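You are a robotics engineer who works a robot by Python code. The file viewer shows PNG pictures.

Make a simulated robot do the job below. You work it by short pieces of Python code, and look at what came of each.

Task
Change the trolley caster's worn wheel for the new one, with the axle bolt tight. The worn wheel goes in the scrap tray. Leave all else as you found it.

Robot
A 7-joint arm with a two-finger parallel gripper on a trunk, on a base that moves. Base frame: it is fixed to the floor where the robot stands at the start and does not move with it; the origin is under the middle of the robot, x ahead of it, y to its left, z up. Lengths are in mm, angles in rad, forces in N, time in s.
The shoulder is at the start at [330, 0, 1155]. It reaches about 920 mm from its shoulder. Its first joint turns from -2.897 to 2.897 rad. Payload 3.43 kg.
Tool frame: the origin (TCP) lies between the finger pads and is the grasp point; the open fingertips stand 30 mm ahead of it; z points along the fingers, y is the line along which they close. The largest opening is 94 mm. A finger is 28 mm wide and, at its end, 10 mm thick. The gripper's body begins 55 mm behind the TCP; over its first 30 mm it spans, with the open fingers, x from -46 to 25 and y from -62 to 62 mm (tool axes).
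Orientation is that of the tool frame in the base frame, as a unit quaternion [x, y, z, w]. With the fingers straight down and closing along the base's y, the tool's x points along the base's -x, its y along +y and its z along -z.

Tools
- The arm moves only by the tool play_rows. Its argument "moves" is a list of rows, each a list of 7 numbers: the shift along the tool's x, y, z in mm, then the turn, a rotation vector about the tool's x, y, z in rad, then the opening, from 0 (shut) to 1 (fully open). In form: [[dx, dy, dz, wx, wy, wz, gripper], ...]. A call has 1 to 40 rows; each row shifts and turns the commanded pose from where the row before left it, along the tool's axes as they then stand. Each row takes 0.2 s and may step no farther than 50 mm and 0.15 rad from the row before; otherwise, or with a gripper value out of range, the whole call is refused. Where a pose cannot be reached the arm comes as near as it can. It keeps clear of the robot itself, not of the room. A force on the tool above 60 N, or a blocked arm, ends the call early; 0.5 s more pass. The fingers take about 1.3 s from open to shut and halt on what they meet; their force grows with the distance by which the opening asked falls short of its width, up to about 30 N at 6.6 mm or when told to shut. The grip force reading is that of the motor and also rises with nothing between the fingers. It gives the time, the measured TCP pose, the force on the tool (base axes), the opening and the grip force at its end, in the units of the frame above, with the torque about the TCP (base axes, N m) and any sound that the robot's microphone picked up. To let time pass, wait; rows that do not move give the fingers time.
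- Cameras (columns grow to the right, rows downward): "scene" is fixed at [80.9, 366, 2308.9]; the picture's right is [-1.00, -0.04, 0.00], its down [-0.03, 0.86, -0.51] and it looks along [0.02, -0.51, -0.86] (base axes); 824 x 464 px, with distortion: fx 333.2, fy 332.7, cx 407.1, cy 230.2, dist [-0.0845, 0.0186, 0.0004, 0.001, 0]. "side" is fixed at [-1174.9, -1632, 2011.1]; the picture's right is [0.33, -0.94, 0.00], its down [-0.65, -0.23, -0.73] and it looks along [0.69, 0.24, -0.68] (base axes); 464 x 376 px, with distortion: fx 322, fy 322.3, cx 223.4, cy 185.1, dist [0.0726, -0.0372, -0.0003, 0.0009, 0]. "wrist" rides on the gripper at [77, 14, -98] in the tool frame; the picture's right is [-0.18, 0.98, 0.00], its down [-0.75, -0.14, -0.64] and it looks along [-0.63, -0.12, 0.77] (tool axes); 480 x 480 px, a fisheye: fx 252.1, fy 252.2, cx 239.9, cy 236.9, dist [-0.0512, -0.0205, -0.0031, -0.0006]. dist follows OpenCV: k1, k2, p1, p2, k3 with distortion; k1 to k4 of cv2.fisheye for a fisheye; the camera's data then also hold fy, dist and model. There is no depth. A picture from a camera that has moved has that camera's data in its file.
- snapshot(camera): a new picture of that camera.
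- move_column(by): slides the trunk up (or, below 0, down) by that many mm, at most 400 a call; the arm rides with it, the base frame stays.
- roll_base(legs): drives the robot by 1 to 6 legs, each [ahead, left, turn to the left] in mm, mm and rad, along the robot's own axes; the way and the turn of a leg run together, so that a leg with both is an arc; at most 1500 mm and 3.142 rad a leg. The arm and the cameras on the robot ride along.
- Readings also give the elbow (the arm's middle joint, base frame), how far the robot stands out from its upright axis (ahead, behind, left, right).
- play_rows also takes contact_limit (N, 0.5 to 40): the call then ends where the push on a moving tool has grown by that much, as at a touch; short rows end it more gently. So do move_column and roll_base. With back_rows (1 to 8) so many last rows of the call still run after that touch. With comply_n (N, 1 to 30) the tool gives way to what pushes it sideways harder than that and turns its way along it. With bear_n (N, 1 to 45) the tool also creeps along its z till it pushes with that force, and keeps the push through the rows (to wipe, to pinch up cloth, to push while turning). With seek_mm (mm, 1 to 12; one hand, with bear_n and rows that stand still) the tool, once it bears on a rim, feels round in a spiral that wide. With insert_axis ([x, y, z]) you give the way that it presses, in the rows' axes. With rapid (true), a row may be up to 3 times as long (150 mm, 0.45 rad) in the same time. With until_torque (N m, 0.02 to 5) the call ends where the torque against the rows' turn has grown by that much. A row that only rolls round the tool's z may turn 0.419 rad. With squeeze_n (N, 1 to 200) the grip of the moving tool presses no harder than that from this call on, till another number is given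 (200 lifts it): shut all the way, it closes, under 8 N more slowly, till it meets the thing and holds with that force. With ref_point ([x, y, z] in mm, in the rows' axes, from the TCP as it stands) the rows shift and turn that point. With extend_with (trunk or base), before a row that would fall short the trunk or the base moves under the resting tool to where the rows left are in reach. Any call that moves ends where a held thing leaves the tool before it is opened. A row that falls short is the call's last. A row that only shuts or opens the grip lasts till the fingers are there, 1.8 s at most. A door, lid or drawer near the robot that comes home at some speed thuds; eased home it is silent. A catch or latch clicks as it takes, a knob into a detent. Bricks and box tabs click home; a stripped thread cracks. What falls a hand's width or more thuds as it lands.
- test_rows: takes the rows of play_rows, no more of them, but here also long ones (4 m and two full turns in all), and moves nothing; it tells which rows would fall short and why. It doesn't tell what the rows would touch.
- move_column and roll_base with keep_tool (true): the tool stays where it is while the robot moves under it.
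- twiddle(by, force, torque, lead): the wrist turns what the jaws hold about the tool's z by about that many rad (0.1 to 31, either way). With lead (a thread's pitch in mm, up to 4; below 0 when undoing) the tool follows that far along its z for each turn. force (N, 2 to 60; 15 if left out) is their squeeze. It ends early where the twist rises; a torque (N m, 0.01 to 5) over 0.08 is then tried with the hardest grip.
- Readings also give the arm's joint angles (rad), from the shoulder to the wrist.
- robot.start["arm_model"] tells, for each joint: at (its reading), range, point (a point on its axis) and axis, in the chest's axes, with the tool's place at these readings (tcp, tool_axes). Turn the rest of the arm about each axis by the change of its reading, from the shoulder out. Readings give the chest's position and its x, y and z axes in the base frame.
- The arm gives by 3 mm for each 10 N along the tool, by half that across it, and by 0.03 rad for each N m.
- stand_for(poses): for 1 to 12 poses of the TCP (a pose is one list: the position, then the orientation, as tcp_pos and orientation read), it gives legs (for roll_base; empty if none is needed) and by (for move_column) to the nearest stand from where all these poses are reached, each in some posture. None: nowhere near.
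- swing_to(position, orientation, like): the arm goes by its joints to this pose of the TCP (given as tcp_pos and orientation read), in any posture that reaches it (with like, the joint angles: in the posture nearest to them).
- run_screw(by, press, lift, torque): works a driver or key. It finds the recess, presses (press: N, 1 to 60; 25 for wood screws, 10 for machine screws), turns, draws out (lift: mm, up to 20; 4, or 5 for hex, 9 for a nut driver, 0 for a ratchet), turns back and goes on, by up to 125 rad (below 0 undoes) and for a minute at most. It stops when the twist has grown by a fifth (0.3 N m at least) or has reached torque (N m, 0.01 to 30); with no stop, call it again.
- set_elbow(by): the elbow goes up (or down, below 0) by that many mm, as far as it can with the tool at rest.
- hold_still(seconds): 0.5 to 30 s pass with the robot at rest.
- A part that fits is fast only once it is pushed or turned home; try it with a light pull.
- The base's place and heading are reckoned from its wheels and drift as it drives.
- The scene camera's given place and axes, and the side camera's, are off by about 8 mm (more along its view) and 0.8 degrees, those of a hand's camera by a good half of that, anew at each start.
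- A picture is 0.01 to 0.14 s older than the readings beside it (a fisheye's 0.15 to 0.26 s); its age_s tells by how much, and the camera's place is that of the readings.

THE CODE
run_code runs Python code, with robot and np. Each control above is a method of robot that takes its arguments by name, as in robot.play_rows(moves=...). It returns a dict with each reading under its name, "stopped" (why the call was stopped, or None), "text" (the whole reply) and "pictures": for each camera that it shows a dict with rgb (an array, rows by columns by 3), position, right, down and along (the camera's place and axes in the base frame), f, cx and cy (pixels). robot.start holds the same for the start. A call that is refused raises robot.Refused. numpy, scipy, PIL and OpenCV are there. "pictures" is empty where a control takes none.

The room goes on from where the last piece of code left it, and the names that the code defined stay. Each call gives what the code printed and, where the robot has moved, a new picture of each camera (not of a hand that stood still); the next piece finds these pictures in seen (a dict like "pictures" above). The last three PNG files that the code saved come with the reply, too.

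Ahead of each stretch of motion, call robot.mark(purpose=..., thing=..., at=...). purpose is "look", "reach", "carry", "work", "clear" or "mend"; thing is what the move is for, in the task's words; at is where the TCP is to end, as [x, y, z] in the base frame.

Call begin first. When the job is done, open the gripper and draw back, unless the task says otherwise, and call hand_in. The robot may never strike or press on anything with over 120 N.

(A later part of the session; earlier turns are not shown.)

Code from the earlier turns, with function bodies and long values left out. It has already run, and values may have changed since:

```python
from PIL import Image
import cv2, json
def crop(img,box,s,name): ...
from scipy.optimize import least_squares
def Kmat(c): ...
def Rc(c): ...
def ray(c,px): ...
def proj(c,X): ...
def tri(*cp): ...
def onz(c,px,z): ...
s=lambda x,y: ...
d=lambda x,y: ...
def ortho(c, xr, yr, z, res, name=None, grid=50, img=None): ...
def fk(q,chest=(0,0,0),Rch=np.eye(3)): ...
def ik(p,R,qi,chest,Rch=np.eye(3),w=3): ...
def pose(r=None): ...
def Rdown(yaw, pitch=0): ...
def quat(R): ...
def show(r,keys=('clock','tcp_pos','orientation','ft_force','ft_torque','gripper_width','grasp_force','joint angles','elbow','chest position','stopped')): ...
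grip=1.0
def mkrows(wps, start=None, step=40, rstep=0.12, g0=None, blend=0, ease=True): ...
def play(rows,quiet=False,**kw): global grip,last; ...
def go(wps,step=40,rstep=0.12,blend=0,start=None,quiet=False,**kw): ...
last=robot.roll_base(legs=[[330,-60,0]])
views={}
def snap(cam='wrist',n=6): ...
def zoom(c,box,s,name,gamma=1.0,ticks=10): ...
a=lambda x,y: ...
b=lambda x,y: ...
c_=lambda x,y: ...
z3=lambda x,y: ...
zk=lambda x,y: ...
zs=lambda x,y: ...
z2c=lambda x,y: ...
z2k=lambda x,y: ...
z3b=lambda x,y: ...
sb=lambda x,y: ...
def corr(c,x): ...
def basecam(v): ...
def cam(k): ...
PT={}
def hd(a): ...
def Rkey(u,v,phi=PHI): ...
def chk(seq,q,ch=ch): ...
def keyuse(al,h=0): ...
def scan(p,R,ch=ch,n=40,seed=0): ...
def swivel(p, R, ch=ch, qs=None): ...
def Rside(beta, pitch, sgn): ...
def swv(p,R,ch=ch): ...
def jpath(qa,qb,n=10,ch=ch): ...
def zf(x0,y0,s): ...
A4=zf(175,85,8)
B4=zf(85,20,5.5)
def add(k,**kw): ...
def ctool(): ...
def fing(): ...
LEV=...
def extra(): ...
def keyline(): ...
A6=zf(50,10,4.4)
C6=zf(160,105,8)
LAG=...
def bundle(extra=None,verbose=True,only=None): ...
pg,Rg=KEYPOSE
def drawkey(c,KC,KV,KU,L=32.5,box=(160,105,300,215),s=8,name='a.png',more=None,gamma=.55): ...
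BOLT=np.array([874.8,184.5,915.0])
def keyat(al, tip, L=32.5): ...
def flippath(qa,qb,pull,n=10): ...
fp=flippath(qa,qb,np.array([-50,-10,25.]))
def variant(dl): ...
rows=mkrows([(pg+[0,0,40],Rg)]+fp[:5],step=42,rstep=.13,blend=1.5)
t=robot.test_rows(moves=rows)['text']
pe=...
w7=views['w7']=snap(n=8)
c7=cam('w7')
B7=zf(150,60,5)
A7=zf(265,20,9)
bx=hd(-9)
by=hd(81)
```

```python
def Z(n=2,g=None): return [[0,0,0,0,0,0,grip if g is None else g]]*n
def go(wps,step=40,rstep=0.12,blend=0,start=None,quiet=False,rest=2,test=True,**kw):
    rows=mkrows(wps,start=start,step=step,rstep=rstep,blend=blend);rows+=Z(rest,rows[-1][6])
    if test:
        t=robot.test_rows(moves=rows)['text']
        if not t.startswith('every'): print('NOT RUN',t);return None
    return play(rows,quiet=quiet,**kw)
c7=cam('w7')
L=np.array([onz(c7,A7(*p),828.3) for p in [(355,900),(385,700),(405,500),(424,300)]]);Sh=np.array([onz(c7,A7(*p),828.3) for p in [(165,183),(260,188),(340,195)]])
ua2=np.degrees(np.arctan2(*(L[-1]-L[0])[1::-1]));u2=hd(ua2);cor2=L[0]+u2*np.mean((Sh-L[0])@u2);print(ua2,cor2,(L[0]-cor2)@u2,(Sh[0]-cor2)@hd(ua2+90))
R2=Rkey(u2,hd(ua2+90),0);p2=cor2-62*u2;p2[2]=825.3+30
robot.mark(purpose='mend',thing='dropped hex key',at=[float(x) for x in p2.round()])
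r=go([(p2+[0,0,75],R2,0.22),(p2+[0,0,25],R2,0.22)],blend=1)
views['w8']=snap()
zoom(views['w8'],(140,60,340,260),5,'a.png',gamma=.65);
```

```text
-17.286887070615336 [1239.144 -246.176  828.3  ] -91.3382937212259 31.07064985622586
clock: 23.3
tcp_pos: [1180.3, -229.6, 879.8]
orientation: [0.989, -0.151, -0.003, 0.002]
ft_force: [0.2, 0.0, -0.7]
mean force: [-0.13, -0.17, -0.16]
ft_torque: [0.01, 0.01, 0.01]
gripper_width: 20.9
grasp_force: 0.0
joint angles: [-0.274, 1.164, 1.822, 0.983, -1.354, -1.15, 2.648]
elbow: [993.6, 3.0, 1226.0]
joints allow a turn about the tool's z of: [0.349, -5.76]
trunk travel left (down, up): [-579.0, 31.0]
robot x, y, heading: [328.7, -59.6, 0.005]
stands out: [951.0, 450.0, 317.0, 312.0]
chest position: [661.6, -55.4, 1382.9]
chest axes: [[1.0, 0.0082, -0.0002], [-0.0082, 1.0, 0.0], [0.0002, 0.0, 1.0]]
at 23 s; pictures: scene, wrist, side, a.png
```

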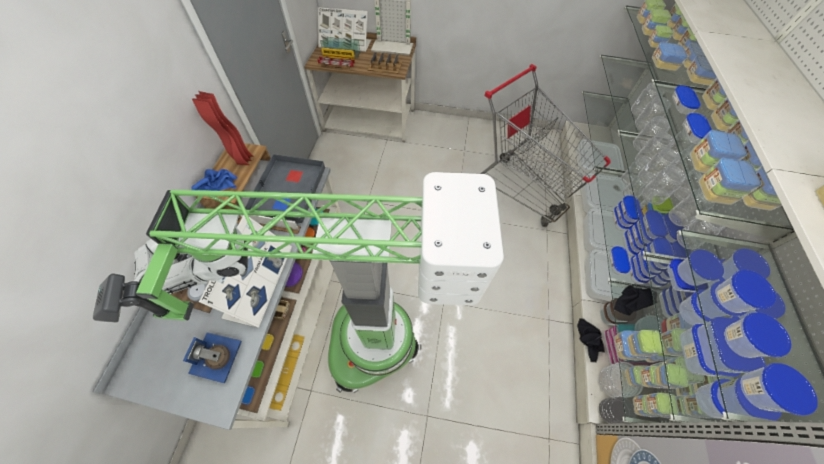

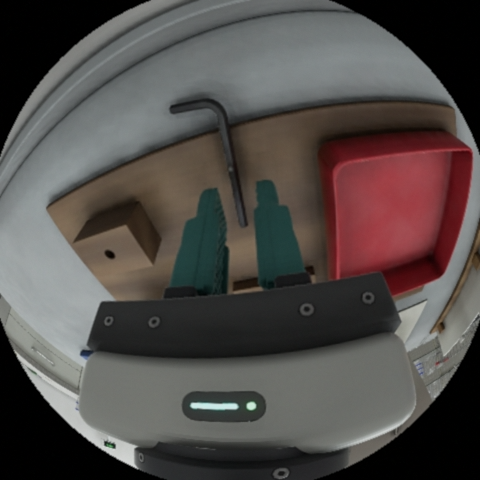

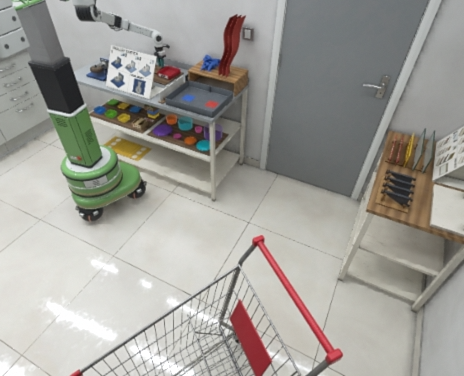

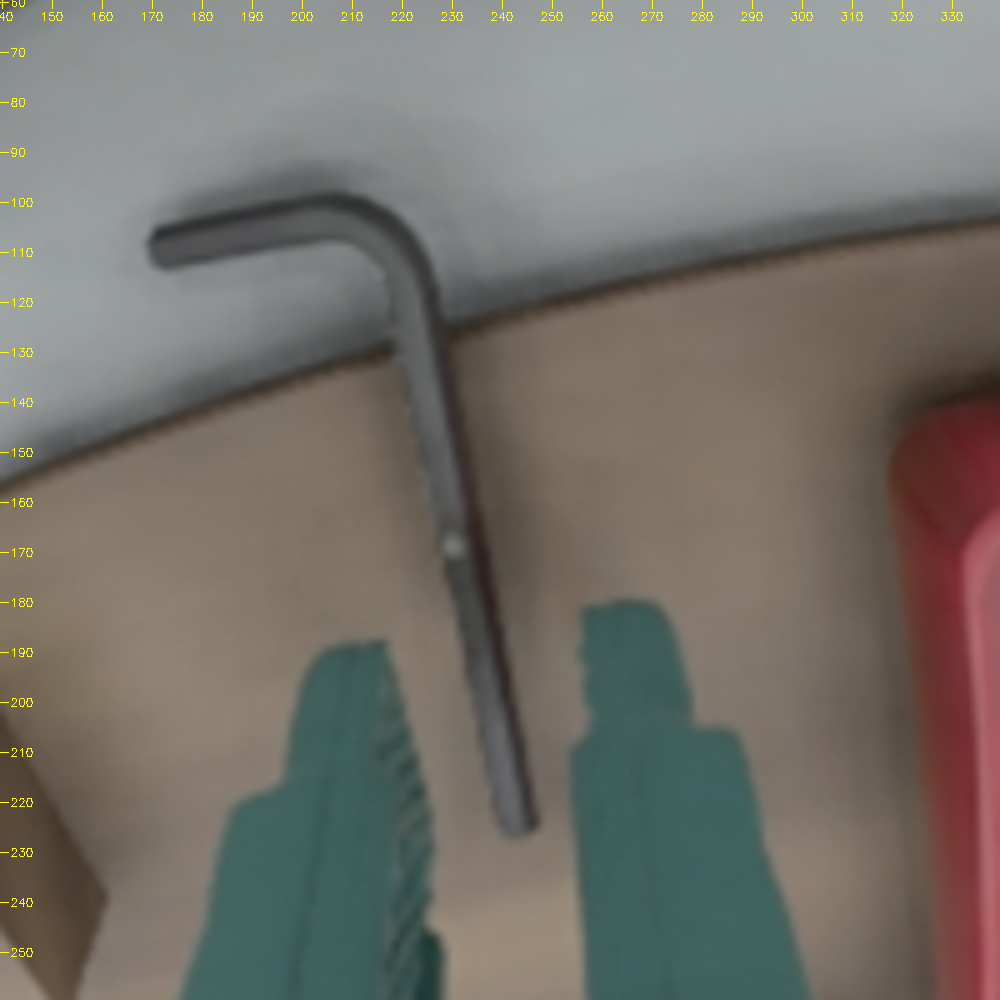

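```python
A8=zf(140,60,5);c8=cam('w8')
L=np.array([onz(c8,A8(*p),828.3) for p in [(518,828),(485,690),(455,530),(418,320)]]);Sh=np.array([onz(c8,A8(*p),828.3) for p in [(152,249),(230,233),(300,219)]])
ua2=np.degrees(np.arctan2(*(L[-1]-L[0])[1::-1]));u2=hd(ua2);cor2=L[0]+u2*np.mean((Sh-L[0])@u2);print(ua2,cor2,(L[0]-cor2)@u2,(Sh[0]-cor2)@hd(ua2+90))
R2=Rkey(u2,hd(ua2+90),0);p2=cor2-61*u2;p2[2]=825.3+30;print(p2)
robot.mark(purpose='mend',thing='dropped hex key',at=[float(x) for x in p2.round()])
r=go([(p2+[0,0,8],R2,0.22),(p2+[0,0,-3],R2,0.22)],step=3,rest=0,contact_limit=3)
```

```text
-18.364862257857524 [1238.519 -246.36   828.3  ] -94.87310775474985 29.818555321282773
[1180.626 -227.141  855.3  ]
clock: 25.9
tcp_pos: [1180.2, -226.5, 858.6]
orientation: [0.987, -0.159, 0.0, 0.001]
ft_force: [-0.5, -0.6, 0.7]
ft_torque: [0.02, 0.03, 0.0]
gripper_width: 20.9
grasp_force: 0.1
joint angles: [-0.264, 1.129, 1.82, 0.932, -1.335, -1.119, 2.691]
elbow: [988.9, -5.6, 1215.0]
joints allow a turn about the tool's z of: [0.175, -5.934]
trunk travel left (down, up): [-577.0, 33.0]
robot x, y, heading: [328.7, -59.6, 0.005]
stands out: [949.0, 450.0, 317.0, 312.0]
chest position: [661.6, -55.4, 1382.9]
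chest axes: [[1.0, 0.0082, -0.0002], [-0.0082, 1.0, 0.0], [0.0002, 0.0, 1.0]]
stopped in row 10: the force on the tool changed by as much as was asked; the commanded pose now lies on the row's line, as far along as the tool got
STOPPED stopped in row 10: the force on the tool changed by as much as was asked; the commanded pose now lies on the row's line, as far along as the tool got
at 26 s; pictures: scene, wrist, side
```

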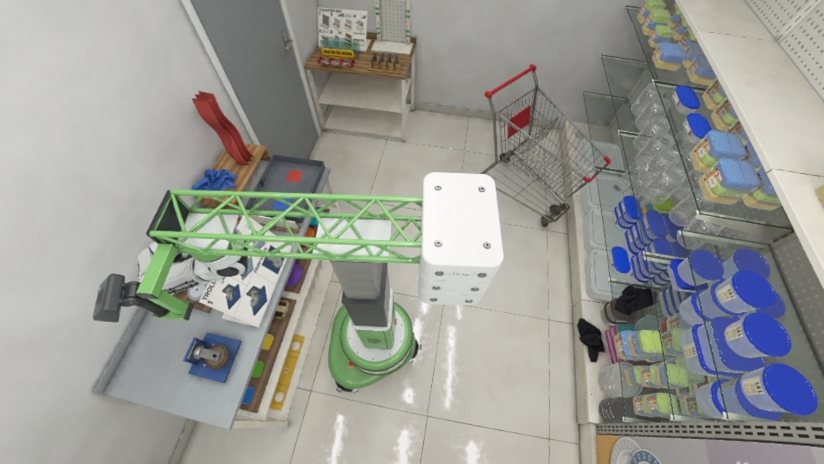

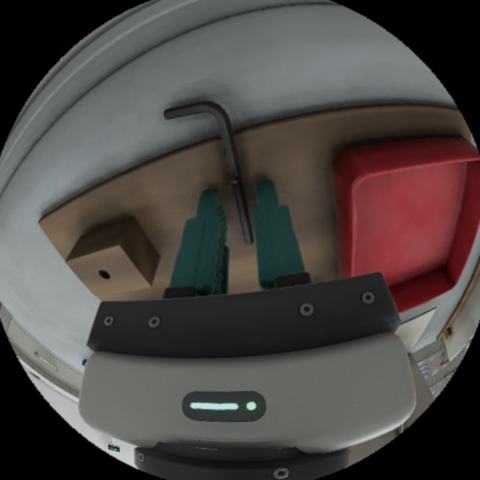

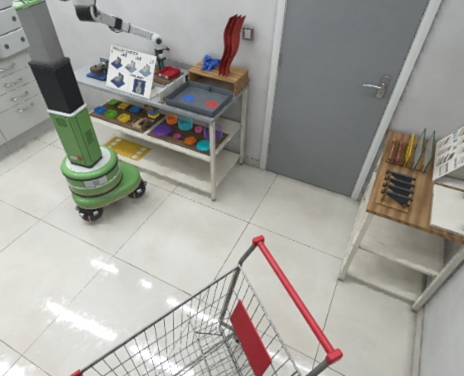

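```python
TOUCH_BOARD=828.6
robot.mark(purpose='mend',thing='dropped hex key (grip and lift)',at=[1175,-226,890])
r=play(Z(3,0.0),squeeze_n=18)
views['w9']=snap();p9,R9=pose()
if r['gripper_width']>3:
    r=go([(p9+[0,0,32],R9,0.0)],step=10)
    views['w10']=snap()
    Image.fromarray(np.hstack([zoom(views[k],(150,85,290,255),4.5,None,gamma=.6) for k in('w9','w10')])).save('a.png')
```

```text
clock: 27.6
tcp_pos: [1180.1, -227.0, 858.8]
orientation: [0.987, -0.158, 0.001, -0.001]
ft_force: [-0.5, 0.7, 0.4]
mean force: [-0.27, 0.17, 1.37]
ft_torque: [0.03, -0.05, 0.0]
gripper_width: 5.8
grasp_force: 18.4
joint angles: [-0.26, 1.129, 1.82, 0.93, -1.333, -1.122, 2.688]
elbow: [990.0, -4.0, 1215.0]
joints allow a turn about the tool's z of: [0.175, -5.934]
trunk travel left (down, up): [-577.0, 33.0]
robot x, y, heading: [328.7, -59.6, 0.005]
stands out: [949.0, 450.0, 317.0, 312.0]
chest position: [661.6, -55.4, 1382.9]
chest axes: [[1.0, 0.0081, -0.0002], [-0.0081, 1.0, 0.0], [0.0002, 0.0, 1.0]]
clock: 29.1
tcp_pos: [1180.2, -224.1, 889.7]
orientation: [0.987, -0.159, 0.0, 0.0]
ft_force: [-0.4, -0.1, 0.1]
mean force: [-0.59, -0.1, -0.18]
ft_torque: [0.03, -0.02, 0.01]
gripper_width: 5.7
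grasp_force: 17.4
joint angles: [-0.3, 1.175, 1.81, 1.028, -1.332, -1.175, 2.644]
elbow: [996.2, 12.8, 1232.8]
joints allow a turn about the tool's z of: [0.349, -5.76]
trunk travel left (down, up): [-577.0, 33.0]
robot x, y, heading: [328.7, -59.6, 0.005]
stands out: [950.0, 450.0, 317.0, 312.0]
chest position: [661.7, -55.4, 1382.9]
chest axes: [[1.0, 0.0082, -0.0003], [-0.0082, 1.0, 0.0], [0.0003, 0.0, 1.0]]
at 29 s; pictures: scene, wrist, side, a.png
```

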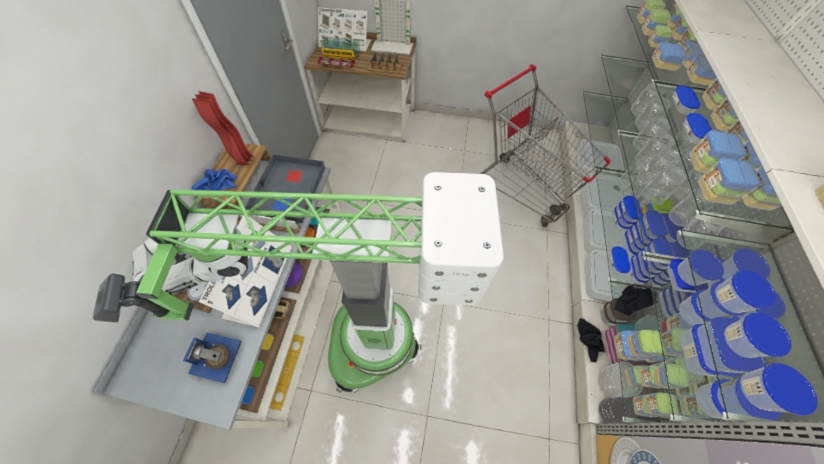

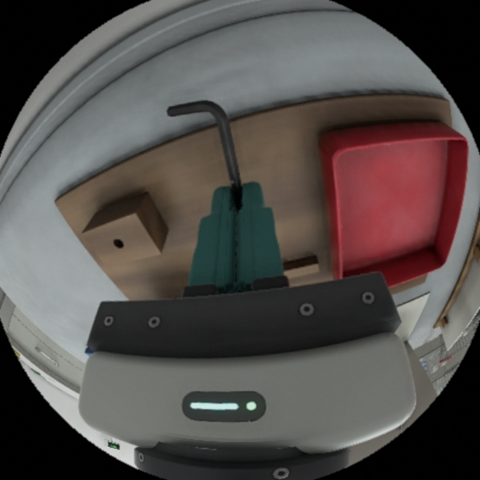

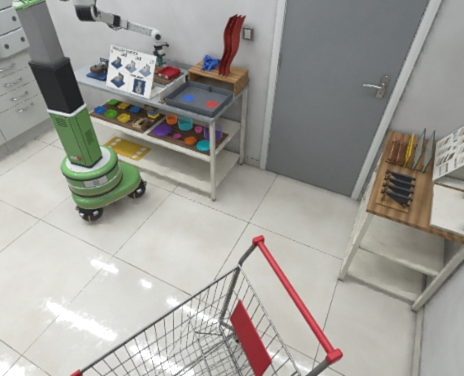

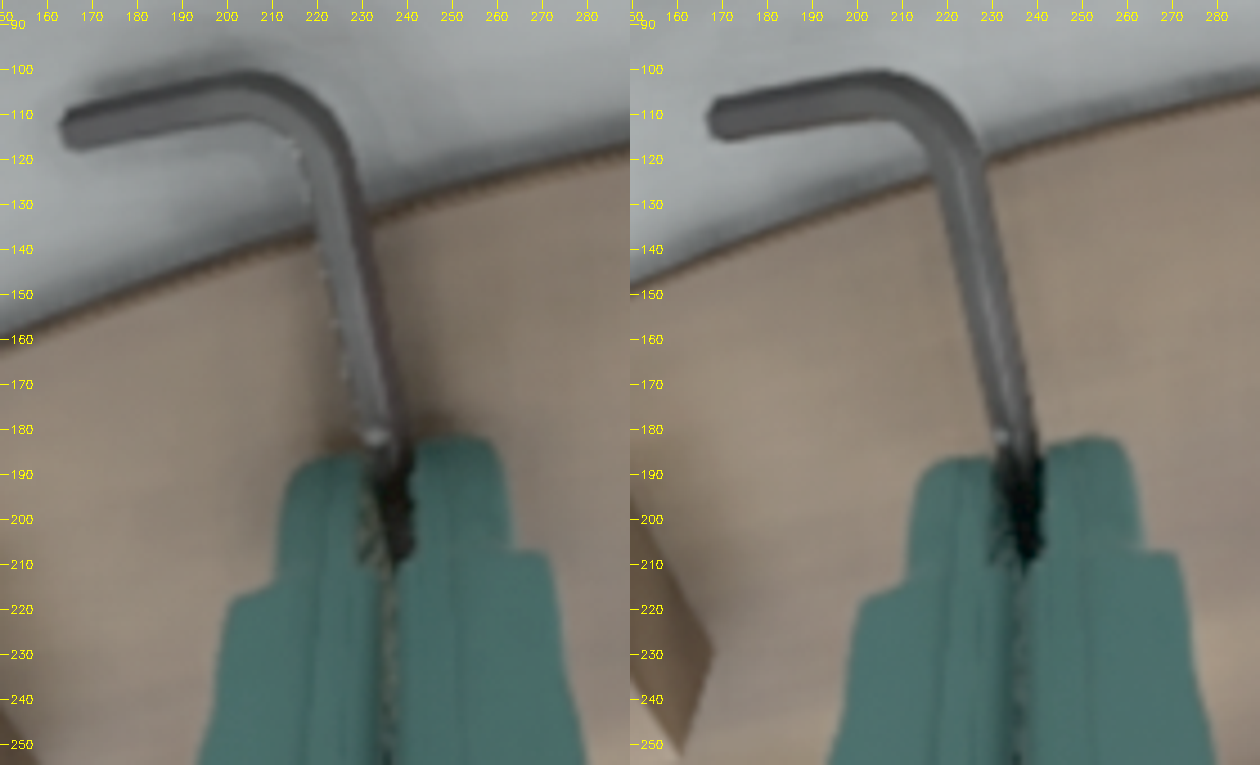

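```python
w10=views['w10']
zoom(w10,(45,180,185,285),7,'a.png',gamma=.7)
zoom(views['w8'],(40,185,180,290),7,'b.png',gamma=.7)
zoom(w10,(155,85,265,215),8,'c.png',gamma=.55);
```

```text
at 29 s; pictures: a.png, b.png, c.png
```

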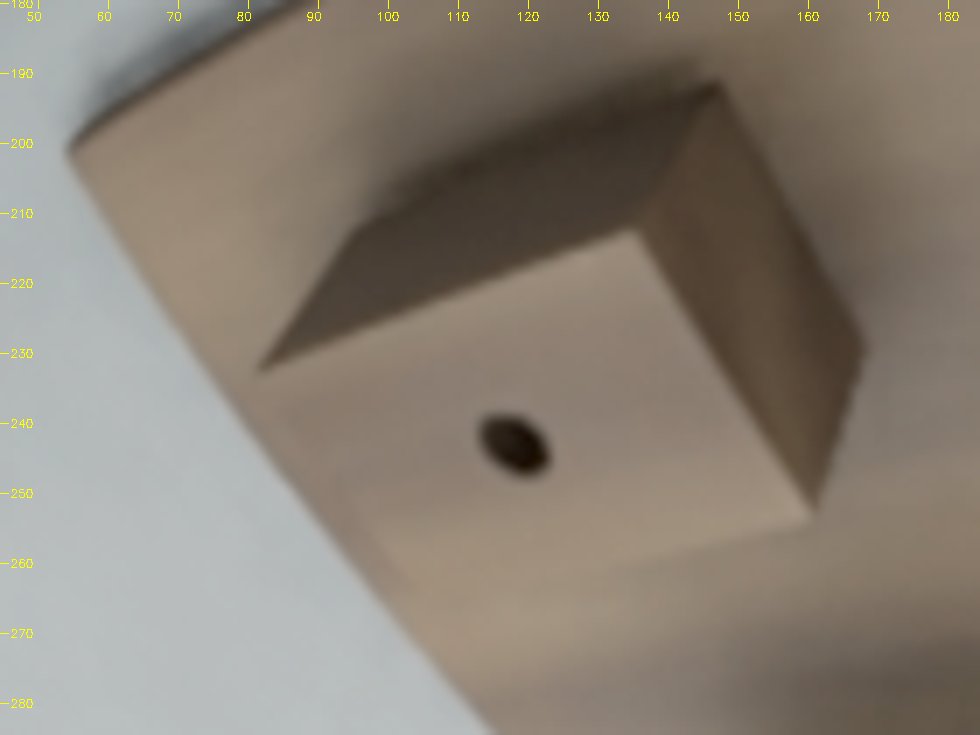

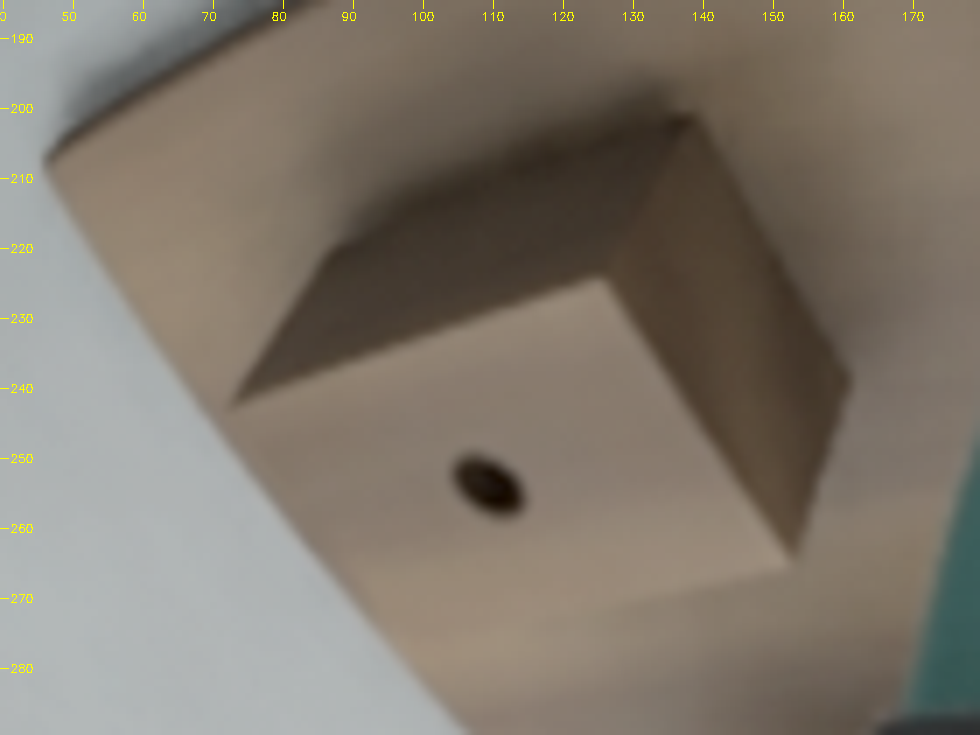

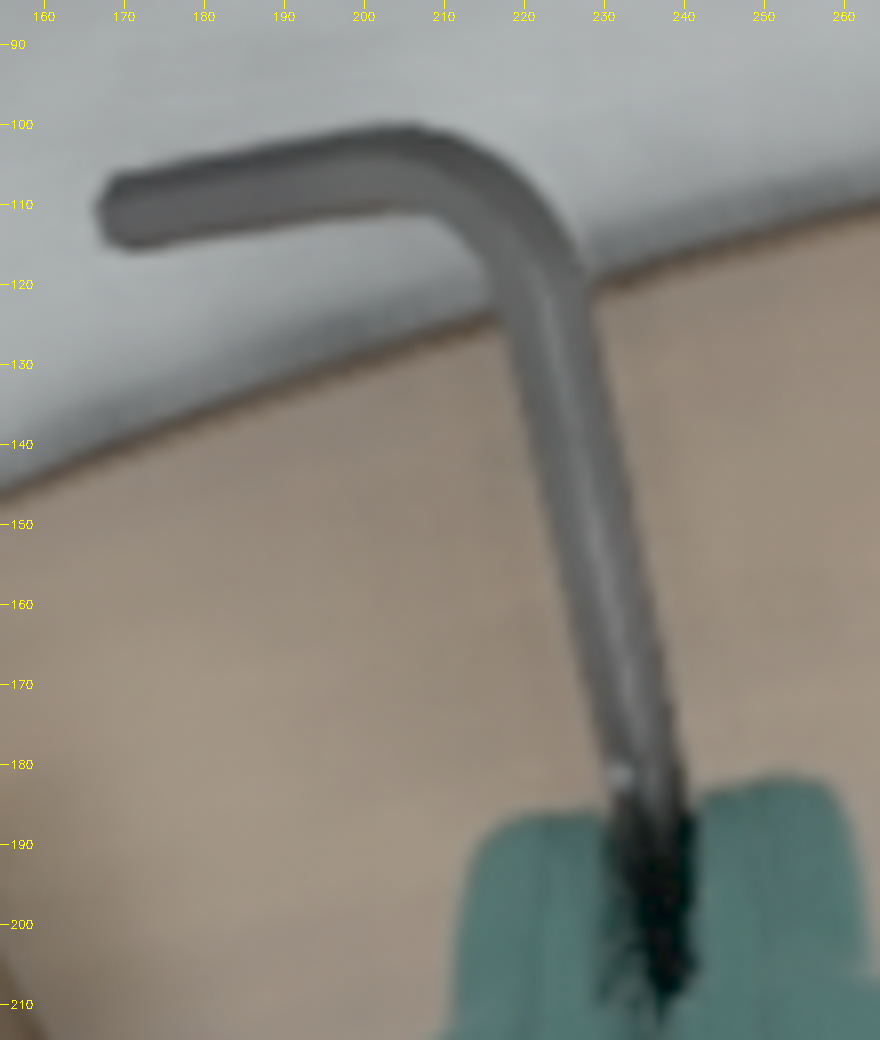

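```python
A10=zf(45,180,7);B8=zf(40,185,7);C10=zf(155,85,8)
add('hole',w10=A10(514,445),w8=B8(488,486));add('blkFL',w10=A10(255,375),w8=B8(226,410));add('blkFR',w10=A10(636,229),w8=B8(604,274));add('blkNR',w10=A10(815,519),w8=B8(795,567))
add('boardFL',w10=A10(66,153),w8=B8(45,165))
add('blkFRb',w10=A10(720,80),w8=B8(695,113),w7=B7(448,104),w4=B4(327,48),w6=A6(288,44));add('blkNRb',w10=A10(868,345),w8=B8(853,378),w7=B7(449,270),w4=B4(360,203),w6=A6(312,190))
LEV[0]=['boardNL','boardFL','boardNR','blkFRb','blkNRb']
extra0=extra
def extra():
    return np.r_[extra0(),(np.mean([PT[k][2] for k in('boardFL','blkFRb','blkNRb')])-TOUCH_BOARD)/.4]
bundle(extra);print(fing.P)
```

```text
he [ 0.237 -2.122 -3.64 ] [-0.135  0.162 -0.41 ] cost 42.079686562340115
w1 [ 2.2  0.3 -1.1] [-0.1  -0.02  0.17]
w10 [-0.1 -0.1  0.1] [0.   0.01 0.05]
w2 [ 0.6 -0.1  0.3] [-0.06 -0.13  0.04]
w3 [0.1 0.7 0.2] [-0.08  0.21  0.75]
w4 [-0.  -1.4  0.9] [ 0.01  0.05 -0.01]
w6 [-0.3  0.1  0.2] [ 0.02  0.08 -0.02]
w7 [-0.3 -1.6  1.3] [-0.33  0.19  0.05]
w8 [ 0.3  0.1 -0.2] [ 0.01 -0.07 -0.02]
bolt [875.  183.5 915.3] {'w2': 0.1, 'w1': 0.2, 'S': 0.1, 'D': 0.2, 'w4': 0.2, 'w6': 0.4}
pinR [902.4 136.8 900.9] {'w2': 0.2, 'w1': 0.5, 'S': 0.1, 'w4': 0.1, 'w6': 0.4}
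pinL [910.4 220.8 907.6] {'w2': 0.1, 'w1': 0.1, 'S': 0.4}
legR [855.9 168.9 909.5] {'w2': 0.1, 'w1': 0.4, 'S': 0.6}
legL [861.2 203.3 909.5] {'w2': 0.1, 'w1': 0.2, 'S': 0.2}
plateFR [821.2 101.  839.1] {'w2': 0.1, 'w1': 0.2, 'S': 0.3, 'w4': 0.0}
plateFL [843.8 276.7 839.2] {'w2': 0.1, 'w1': 0.2, 'S': 0.1, 'D': 0.6}
plateBL [1009.7  253.3  839.2] {'w2': 0.2, 'w1': 0.1, 'S': 0.3, 'w4': 0.1, 'w6': 0.1}
upR [980.5 118.9 929.1] {'w2': 0.4, 'w1': 0.7, 'S': 0.3, 'w4': 0.1, 'w6': 0.4}
upL [992.4 216.  929.3] {'w2': 0.2, 'w1': 0.5, 'S': 0.4, 'w4': 0.1, 'w6': 0.4}
boardNL [1011.2  -15.   827.8] {'w3': 0.2, 'w2': 0.1, 'S': 0.4}
boardFL [1255.5  -63.1  827.9] {'w3': 0.2, 'S': 0.4, 'w4': 0.7, 'w7': 0.2, 'w10': 0.1, 'w8': 0.2}
bore [1070.3 -101.8  886.4] {'w3': 0.1, 'S': 0.4, 'w4': 0.1, 'w6': 0.3, 'w7': 0.1}
hole [1193.1 -126.   858.5] {'w3': 0.3, 'S': 0.2, 'w4': 0.1, 'w6': 0.2, 'w7': 0.2, 'w10': 0.1, 'w8': 0.1}
trayFL [1187.5 -290.5  861.2] {'w3': 0.1, 'S': 0.5}
trayFR [1163.4 -415.4  864.7] {'w3': 0.2, 'S': 0.5, 'D': 0.3}
keytip [ 991.5 -203.3  845.6] {'w3': 0.1, 'w4': 0.1}
keyshort [1087.7 -189.4  846.1] {'w3': 0.1, 'w4': 0.1}
restend [1080.8 -252.1  841.3] {'w3': 0.4, 'w4': 0.1, 'w6': 0.1, 'w7': 0.5}
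cardBL [758.1  34.3 827.6] {'w2': 0.0, 'S': 0.1, 'D': 0.1}
cardTL [ 908.8   11.4 1084.5] {'S': 0.0, 'D': 0.1}
cardTR [ 845.7 -399.9 1080.6] {'S': 0.0, 'D': 0.2}
cardBR [ 697.  -382.1  827.8] {'S': 0.0, 'D': 0.2}
foot [946.9   5.1 824.8] {'w3': 0.2, 'S': 0.6, 'w4': 0.4, 'w6': 0.1}
r2b [1095.2 -179.   841.1] {'w3': 0.2, 'w4': 0.1, 'w6': 0.2, 'w7': 0.5}
r2a [1084.2 -176.8  841.3] {'w3': 0.2, 'w4': 0.4, 'w6': 0.4, 'w7': 0.4}
r1b [1022.7 -164.6  840.9] {'w3': 0.1, 'w4': 0.2, 'w7': 0.3}
blkFR [1206.5 -159.3  857.9] {'w3': 0.7, 'w4': 0.4, 'w7': 0.3, 'w10': 0.2, 'w8': 0.2}
blkNR [1167.7 -151.5  858.3] {'w3': 0.2, 'w4': 0.1, 'w6': 0.5, 'w7': 0.2, 'w10': 0.3, 'w8': 0.2}
blkNL [1179.3  -93.   858.4] {'w3': 0.2, 'w4': 0.5, 'w6': 0.2, 'w7': 0.4}
blkFL [1218.2 -100.6  858.4] {'w3': 0.1, 'w4': 0.2, 'w7': 0.1, 'w10': 0.2, 'w8': 0.3}
boardNR [ 937.  -388.9  827.3] {'w3': 0.9, 'w4': 0.3}
blkFRb [1206.5 -159.1  829. ] {'w10': 0.1, 'w8': 0.3, 'w7': 0.4, 'w4': 0.6, 'w6': 0.2}
blkNRb [1168.2 -151.   828.6] {'w10': 0.1, 'w8': 0.3, 'w7': 0.2, 'w4': 0.2, 'w6': 0.2}
[[ 13.277 -47.756  30.   ]
 [-13.91  -47.993  30.   ]
 [ 12.823  48.067  30.   ]
 [-14.254  47.774  30.   ]
 [ 12.961 -14.341  30.   ]
 [ 13.738  14.127  30.   ]]
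at 29 s; pictures: none, as the robot has not moved
```

```python
LS=32.3
def keyparams(x):
    # x: corner x, depth at the pads' middle, roll (short arm toward +z), pitch about y, y offset
    KU=np.array([np.cos(x[3]),0,np.sin(x[3])]);n=np.array([-np.sin(x[3]),0,np.cos(x[3])])
    KV=-np.array([0,1,0])*np.cos(x[2])+n*np.sin(x[2]);KC=np.array([0,x[4],x[1]])+KU*x[0]
    return KC,KV,KU
def fitkey(tip,shortp,longp,x0,sig):
    ct=ctool()
    def dl(p,A,Dv):
        o,dd=ray(ct,p);n=np.cross(dd,Dv);return (A-o)@n/np.linalg.norm(n)
    def f(x):
        KC,KV,KU=keyparams(x)
        return np.r_[(proj(ct,KC+LS*KV)-tip)/.5,[dl(p,KC,KV)/.25 for p in shortp],[dl(p,KC,KU)/.25 for p in longp],(x-x0)/sig]
    r=least_squares(f,x0);print('fit',r.x[:2],np.degrees(r.x[2:4]),r.x[4],r.fun.round(1));return keyparams(r.x),r.x
(KC,KV,KU),xk=fitkey(C10(122,212),[C10(250,189),C10(370,168)],[C10(548,320),C10(592,530),C10(645,780)],np.array([60,27,.4,0,0]),np.array([5,1,.3,.03,.4]))
drawkey(w10,KC,KV,KU,LS,box=(155,85,265,215));
(K6),x6=fitkey(C6(125,222),[C6(230,210),C6(340,203)],[C6(552,400),C6(578,520),C6(603,640)],np.array([49,21.5,.52,0,0]),np.array([5,1,.3,.03,.4]))
def keyline():
    zz=845.0
    c4=cam('w4');c3=cam('w3')
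    L4=np.array([onz(c4,A4(*p),zz) for p in [(575,960),(540,800),(495,600),(455,400),(435,310)]]);S4=np.array([onz(c4,A4(*p),zz) for p in [(160,224),(240,211),(310,202)]])
    L3=np.array([onz(c3,zk(*p),zz) for p in [(110,546),(300,532),(500,518),(740,499)]]);S3=np.array([onz(c3,zk(*p),zz) for p in [(812,258),(818,340),(824,420)]])
    for L,Sh in((L3,S3),(L4,S4)):
        ua=np.degrees(np.arctan2(*(L[-1]-L[0])[1::-1]));u=hd(ua);v=hd(ua+90);m=L.mean(0);corner=m+u*np.mean((Sh-m)@u);print(ua,corner)
keyline()
```

```text
fit [63.127 27.179] [25.092 -0.065] 0.2867709945763118 [ 0.2  0.5  0.2  0.2 -0.7 -0.1  0.3  0.6  0.2  0.1 -0.   0.7]
fit [50.303 21.773] [28.072 -0.158] 0.4289195628655583 [ 0.1  0.1 -0.3  0.4 -0.4 -0.3 -0.   0.3  0.3 -0.1 -0.1  1.1]
-11.216310817516343 [1081.16  -221.746  845.   ]
-11.459612908980535 [1081.228 -220.898  845.   ]
at 29 s; pictures: a.png
```

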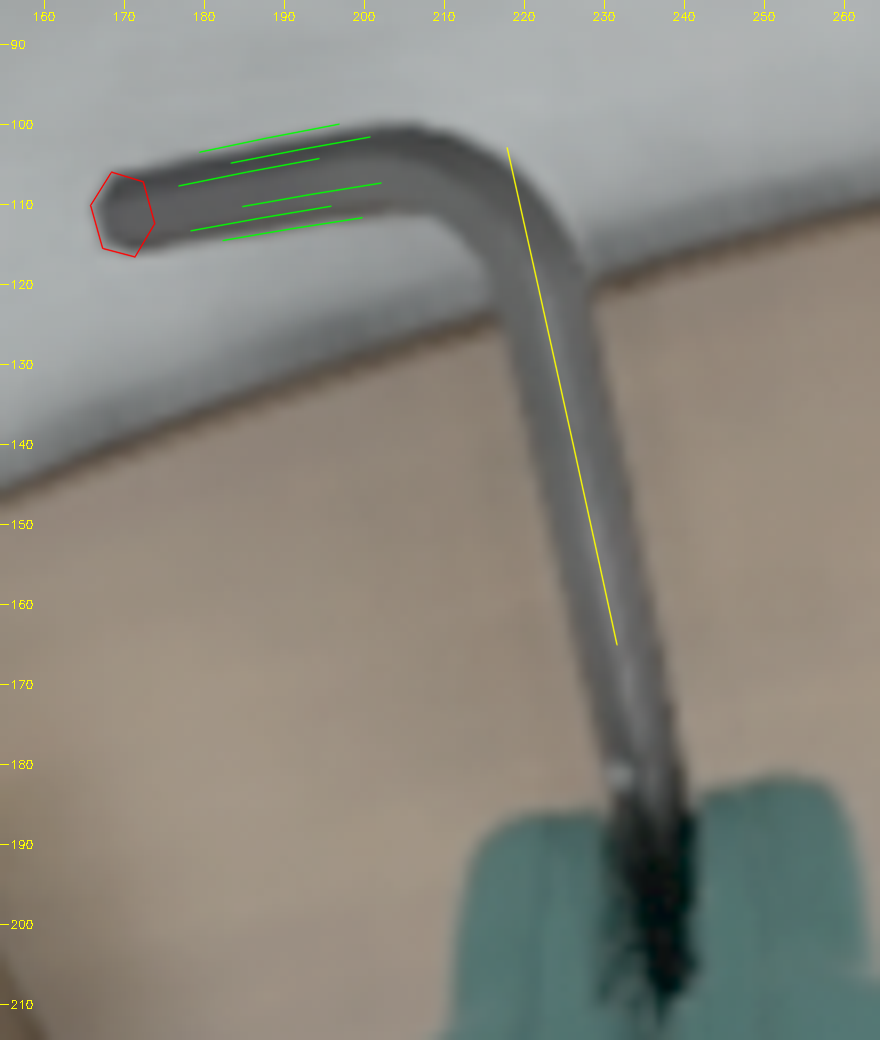

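```python
KEY=dict(corner=np.array([1081.2,-221.3,844.3]),ua=-11.35)
u=hd(KEY['ua']);v=hd(KEY['ua']+90)
Rp=Rkey(u,v,np.radians(20));pp_=KEY['corner']+1.5*u-Rp@KC
print(pp_)
robot.mark(purpose='mend',thing='hex key back onto its rests',at=[float(x) for x in (pp_+[0,0,4]).round()])
r=go([(pp_+[40,-4,28],Rp,0.0),(pp_+[0,0,14],Rp,0.0)],step=22,rstep=.08,blend=1,rest=0)
if r and not r['stopped'] and r['gripper_width']>3:
    r=go([(pp_+[0,0,0],Rp,0.0)],step=2,rest=0,contact_limit=2.5,start=None)
    views['w11']=snap();zoom(views['w11'],(140,60,340,260),5,'a.png',gamma=.65)
```

```text
[1019.006 -217.997  869.87 ]
clock: 31.3
tcp_pos: [1018.3, -220.0, 883.3]
orientation: [0.98, -0.099, 0.02, -0.173]
ft_force: [-0.5, -0.8, -0.1]
ft_torque: [0.02, 0.02, 0.02]
gripper_width: 5.7
grasp_force: 18.1
joint angles: [-0.255, 1.218, 2.04, 1.546, -1.08, -1.456, 1.855]
elbow: [999.4, 1.9, 1238.3]
joints allow a turn about the tool's z of: [1.222, -5.585]
trunk travel left (down, up): [-577.0, 33.0]
robot x, y, heading: [328.7, -59.6, 0.005]
stands out: [782.0, 450.0, 317.0, 312.0]
chest position: [661.6, -55.4, 1383.0]
chest axes: [[1.0, 0.0082, -0.0002], [-0.0082, 1.0, 0.0], [0.0002, 0.0, 1.0]]
clock: 33.4
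tcp_pos: [1018.2, -219.1, 873.7]
orientation: [0.98, -0.096, 0.018, -0.173]
ft_force: [0.5, -0.2, 1.2]
ft_torque: [0.0, 0.02, 0.02]
gripper_width: 5.7
grasp_force: 17.5
joint angles: [-0.251, 1.201, 2.047, 1.52, -1.07, -1.442, 1.862]
elbow: [996.8, 0.4, 1232.5]
joints allow a turn about the tool's z of: [1.222, -5.934]
trunk travel left (down, up): [-578.0, 32.0]
robot x, y, heading: [328.7, -59.6, 0.005]
stands out: [781.0, 450.0, 317.0, 312.0]
chest position: [661.6, -55.4, 1383.0]
chest axes: [[1.0, 0.0082, -0.0002], [-0.0082, 1.0, 0.0], [0.0002, 0.0, 1.0]]
stopped in row 8: the force on the tool changed by as much as was asked; the commanded pose now lies on the row's line, as far along as the tool got
STOPPED stopped in row 8: the force on the tool changed by as much as was asked; the commanded pose now lies on the row's line, as far along as the tool got
at 33 s; pictures: scene, wrist, side, a.png
```

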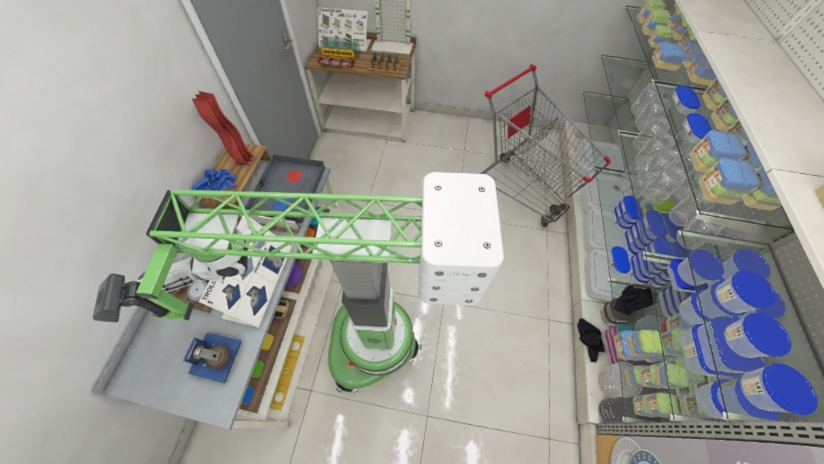

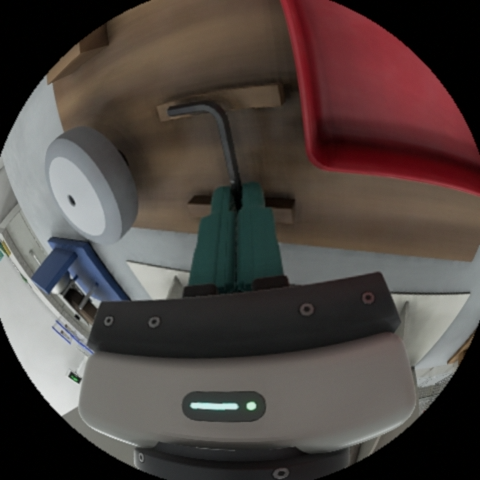

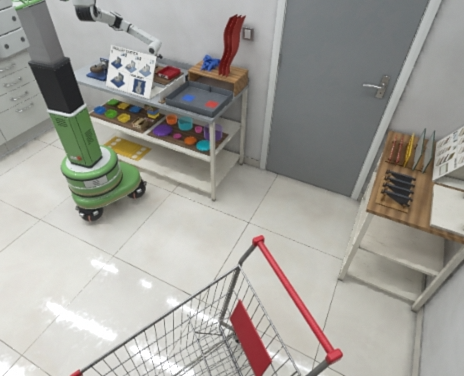

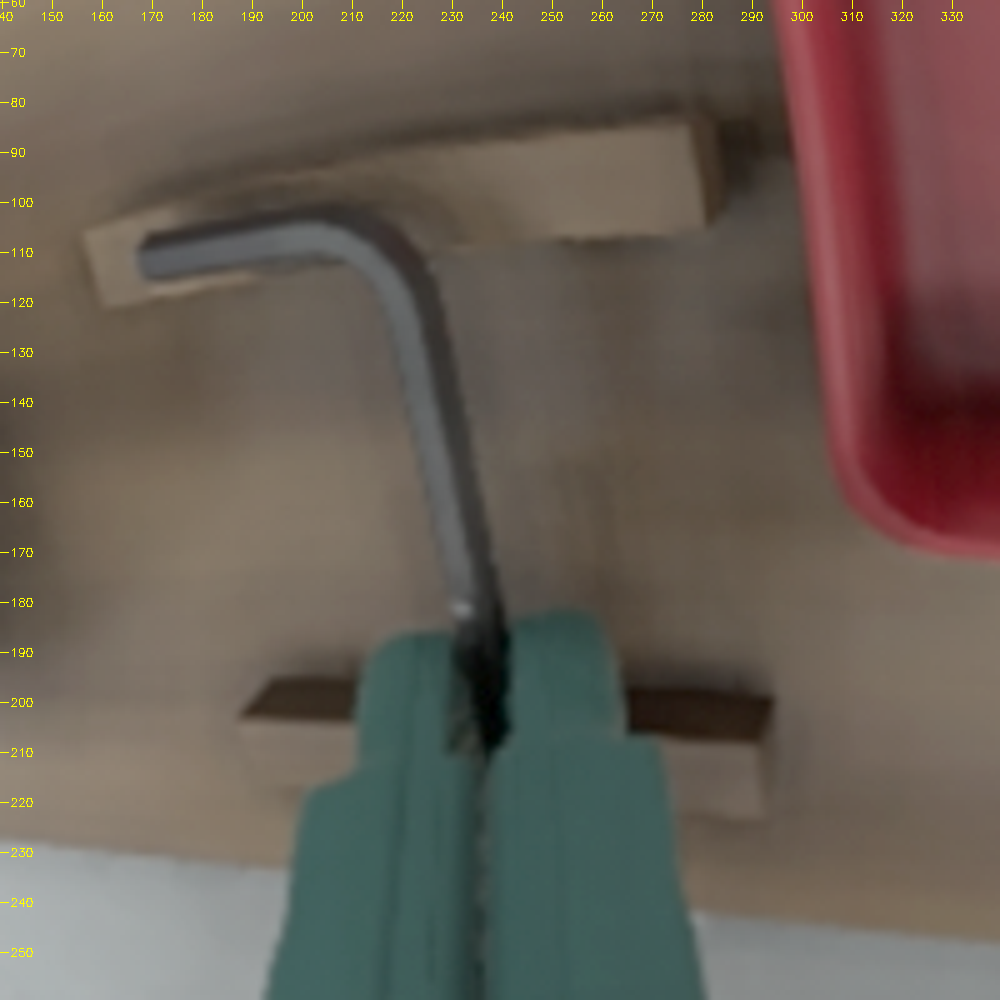

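```python
p,R=pose()
robot.mark(purpose='mend',thing='hex key (let it settle on the rests)',at=[float(x) for x in (p+[0,0,2]).round()])
r=go([(p+[0,0,2],R,0.14)],rest=4)
views['w12']=snap();zoom(views['w12'],(140,60,340,260),5,'a.png',gamma=.65);
```

```text
clock: 34.5
tcp_pos: [1018.7, -217.3, 875.5]
orientation: [0.98, -0.096, 0.018, -0.173]
ft_force: [0.2, -0.3, 0.0]
mean force: [-0.28, 0.03, 0.55]
ft_torque: [-0.01, 0.01, -0.02]
gripper_width: 13.6
grasp_force: 0.1
joint angles: [-0.253, 1.203, 2.046, 1.524, -1.072, -1.445, 1.862]
elbow: [999.1, -1.7, 1232.6]
joints allow a turn about the tool's z of: [1.222, -5.934]
trunk travel left (down, up): [-578.0, 32.0]
robot x, y, heading: [328.7, -59.6, 0.005]
stands out: [781.0, 450.0, 317.0, 312.0]
chest position: [661.6, -55.4, 1383.0]
chest axes: [[1.0, 0.0082, -0.0002], [-0.0082, 1.0, 0.0], [0.0002, 0.0, 1.0]]
at 35 s; pictures: scene, wrist, side, a.png
```

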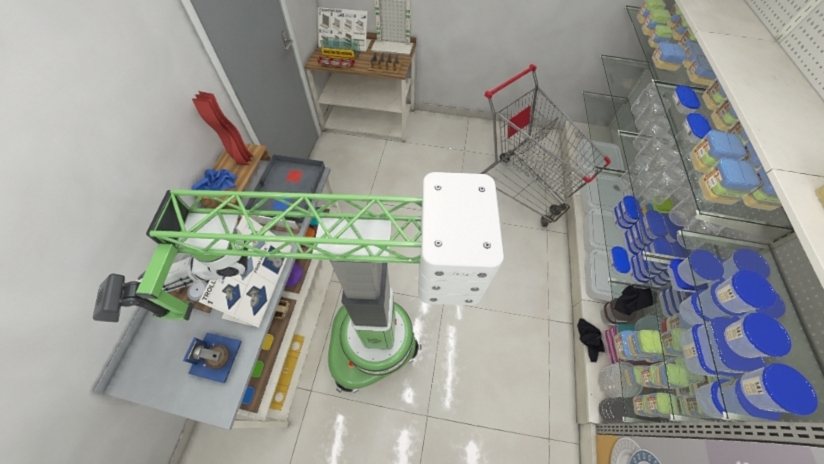

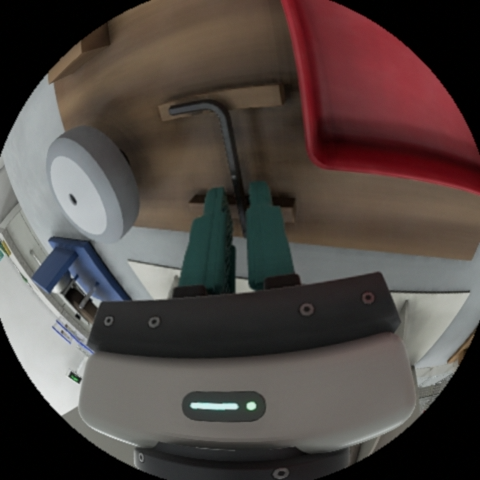

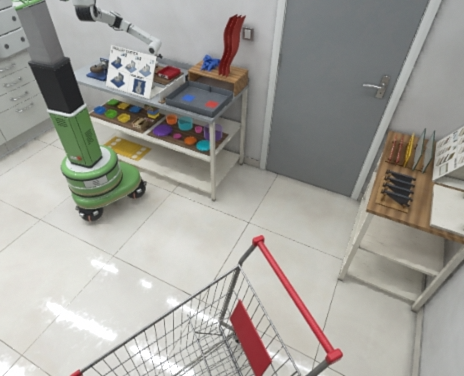

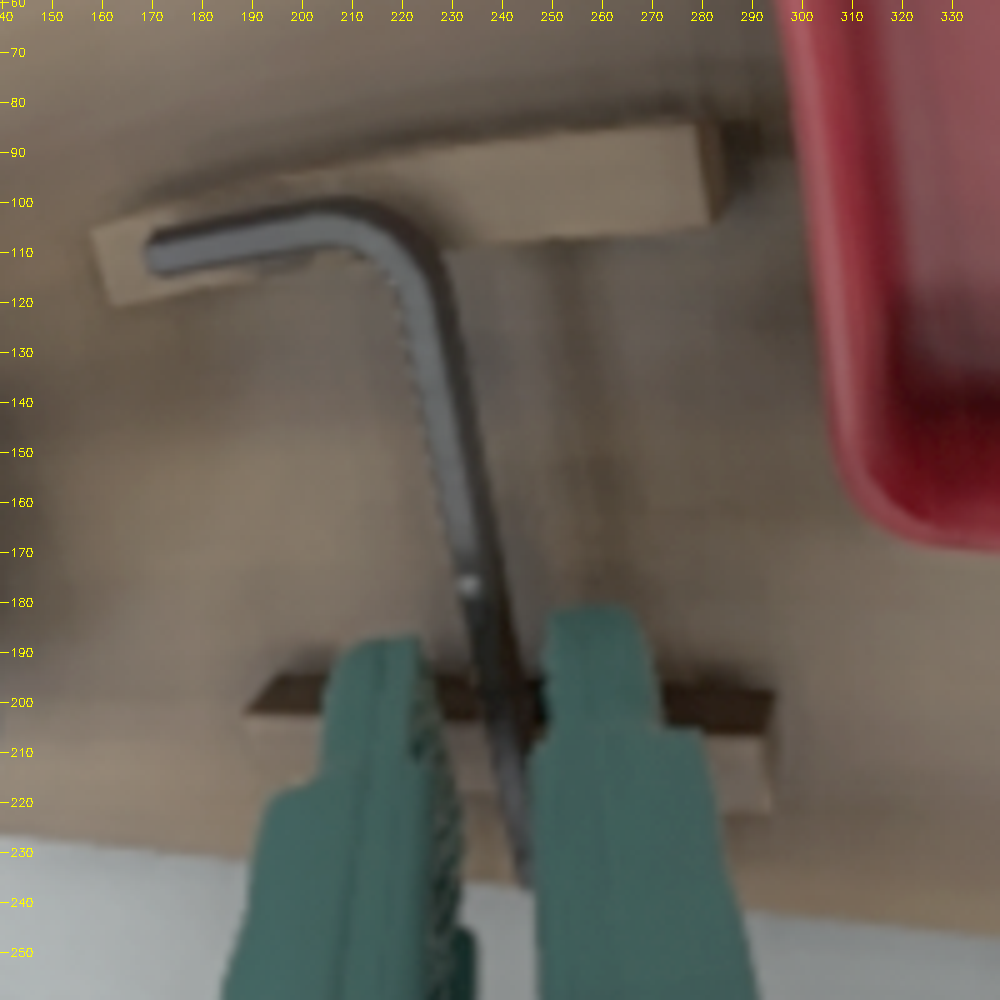

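```python
def keyon(vw,longp,shortp,zz=844.4):
    c=cam(vw);L=np.array([onz(c,p,zz) for p in longp]);Sh=np.array([onz(c,p,zz) for p in shortp])
    ua=np.degrees(np.arctan2(*(L[-1]-L[0])[1::-1]));u=hd(ua);m=L.mean(0);corner=m+u*np.mean((Sh-m)@u);print(ua,corner,(Sh[0]-corner)@hd(ua+90));return ua,corner
ua3,cor3=keyon('w12',[A8(520,810),A8(490,670),A8(457,500),A8(428,320)],[A8(156,254),A8(230,239),A8(300,225)])
u3=hd(ua3);Rk=Rkey(u3,hd(ua3+90));pk=cor3-48*u3-20.5*Rk[:,2];print(pk,(cor3-KEY['corner'])@u)
p,R=pose()
robot.mark(purpose='mend',thing='hex key (deeper grip)',at=[float(x) for x in pk.round()])
r=go([(p+15*u3,R,0.14),(pk-2*Rk[:,2],Rk,0.13)],step=7,rstep=.06,rest=1,quiet=True);print(r['tcp_pos'],r['ft_force'],r['gripper_width'])
if np.linalg.norm(r['ft_force'])<8:
    r=play([[0,0,1,0,0,0,0.09],[0,0,1,0,0,0,0.09]]+Z(3,0.0),squeeze_n=20)
    views['w13']=snap();zoom(views['w13'],(160,105,300,215),8,'a.png',gamma=.55)
```

```text
-12.699345928610786 [1081.566 -220.566  844.4  ] 32.15564727202151
[1032.487 -220.013  862.154] 0.21425404766841924
[1032.6, -220.9, 864.0] [0.1, -0.1, -1.3] 13.6
clock: 38.7
tcp_pos: [1031.4, -220.5, 863.2]
orientation: [0.96, -0.11, 0.028, -0.257]
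ft_force: [-0.5, 0.1, 1.3]
mean force: [-0.16, 0.43, 2.22]
ft_torque: [0.03, -0.02, -0.02]
gripper_width: 5.6
grasp_force: 16.8
joint angles: [-0.117, 1.183, 2.059, 1.367, -1.063, -1.539, 1.888]
elbow: [998.3, -48.7, 1224.0]
joints allow a turn about the tool's z of: [1.222, -5.411]
trunk travel left (down, up): [-578.0, 32.0]
robot x, y, heading: [328.7, -59.6, 0.005]
stands out: [787.0, 450.0, 317.0, 320.0]
chest position: [661.6, -55.4, 1383.0]
chest axes: [[1.0, 0.0082, -0.0002], [-0.0082, 1.0, 0.0], [0.0002, 0.0, 1.0]]
at 39 s; pictures: scene, wrist, side, a.png
```

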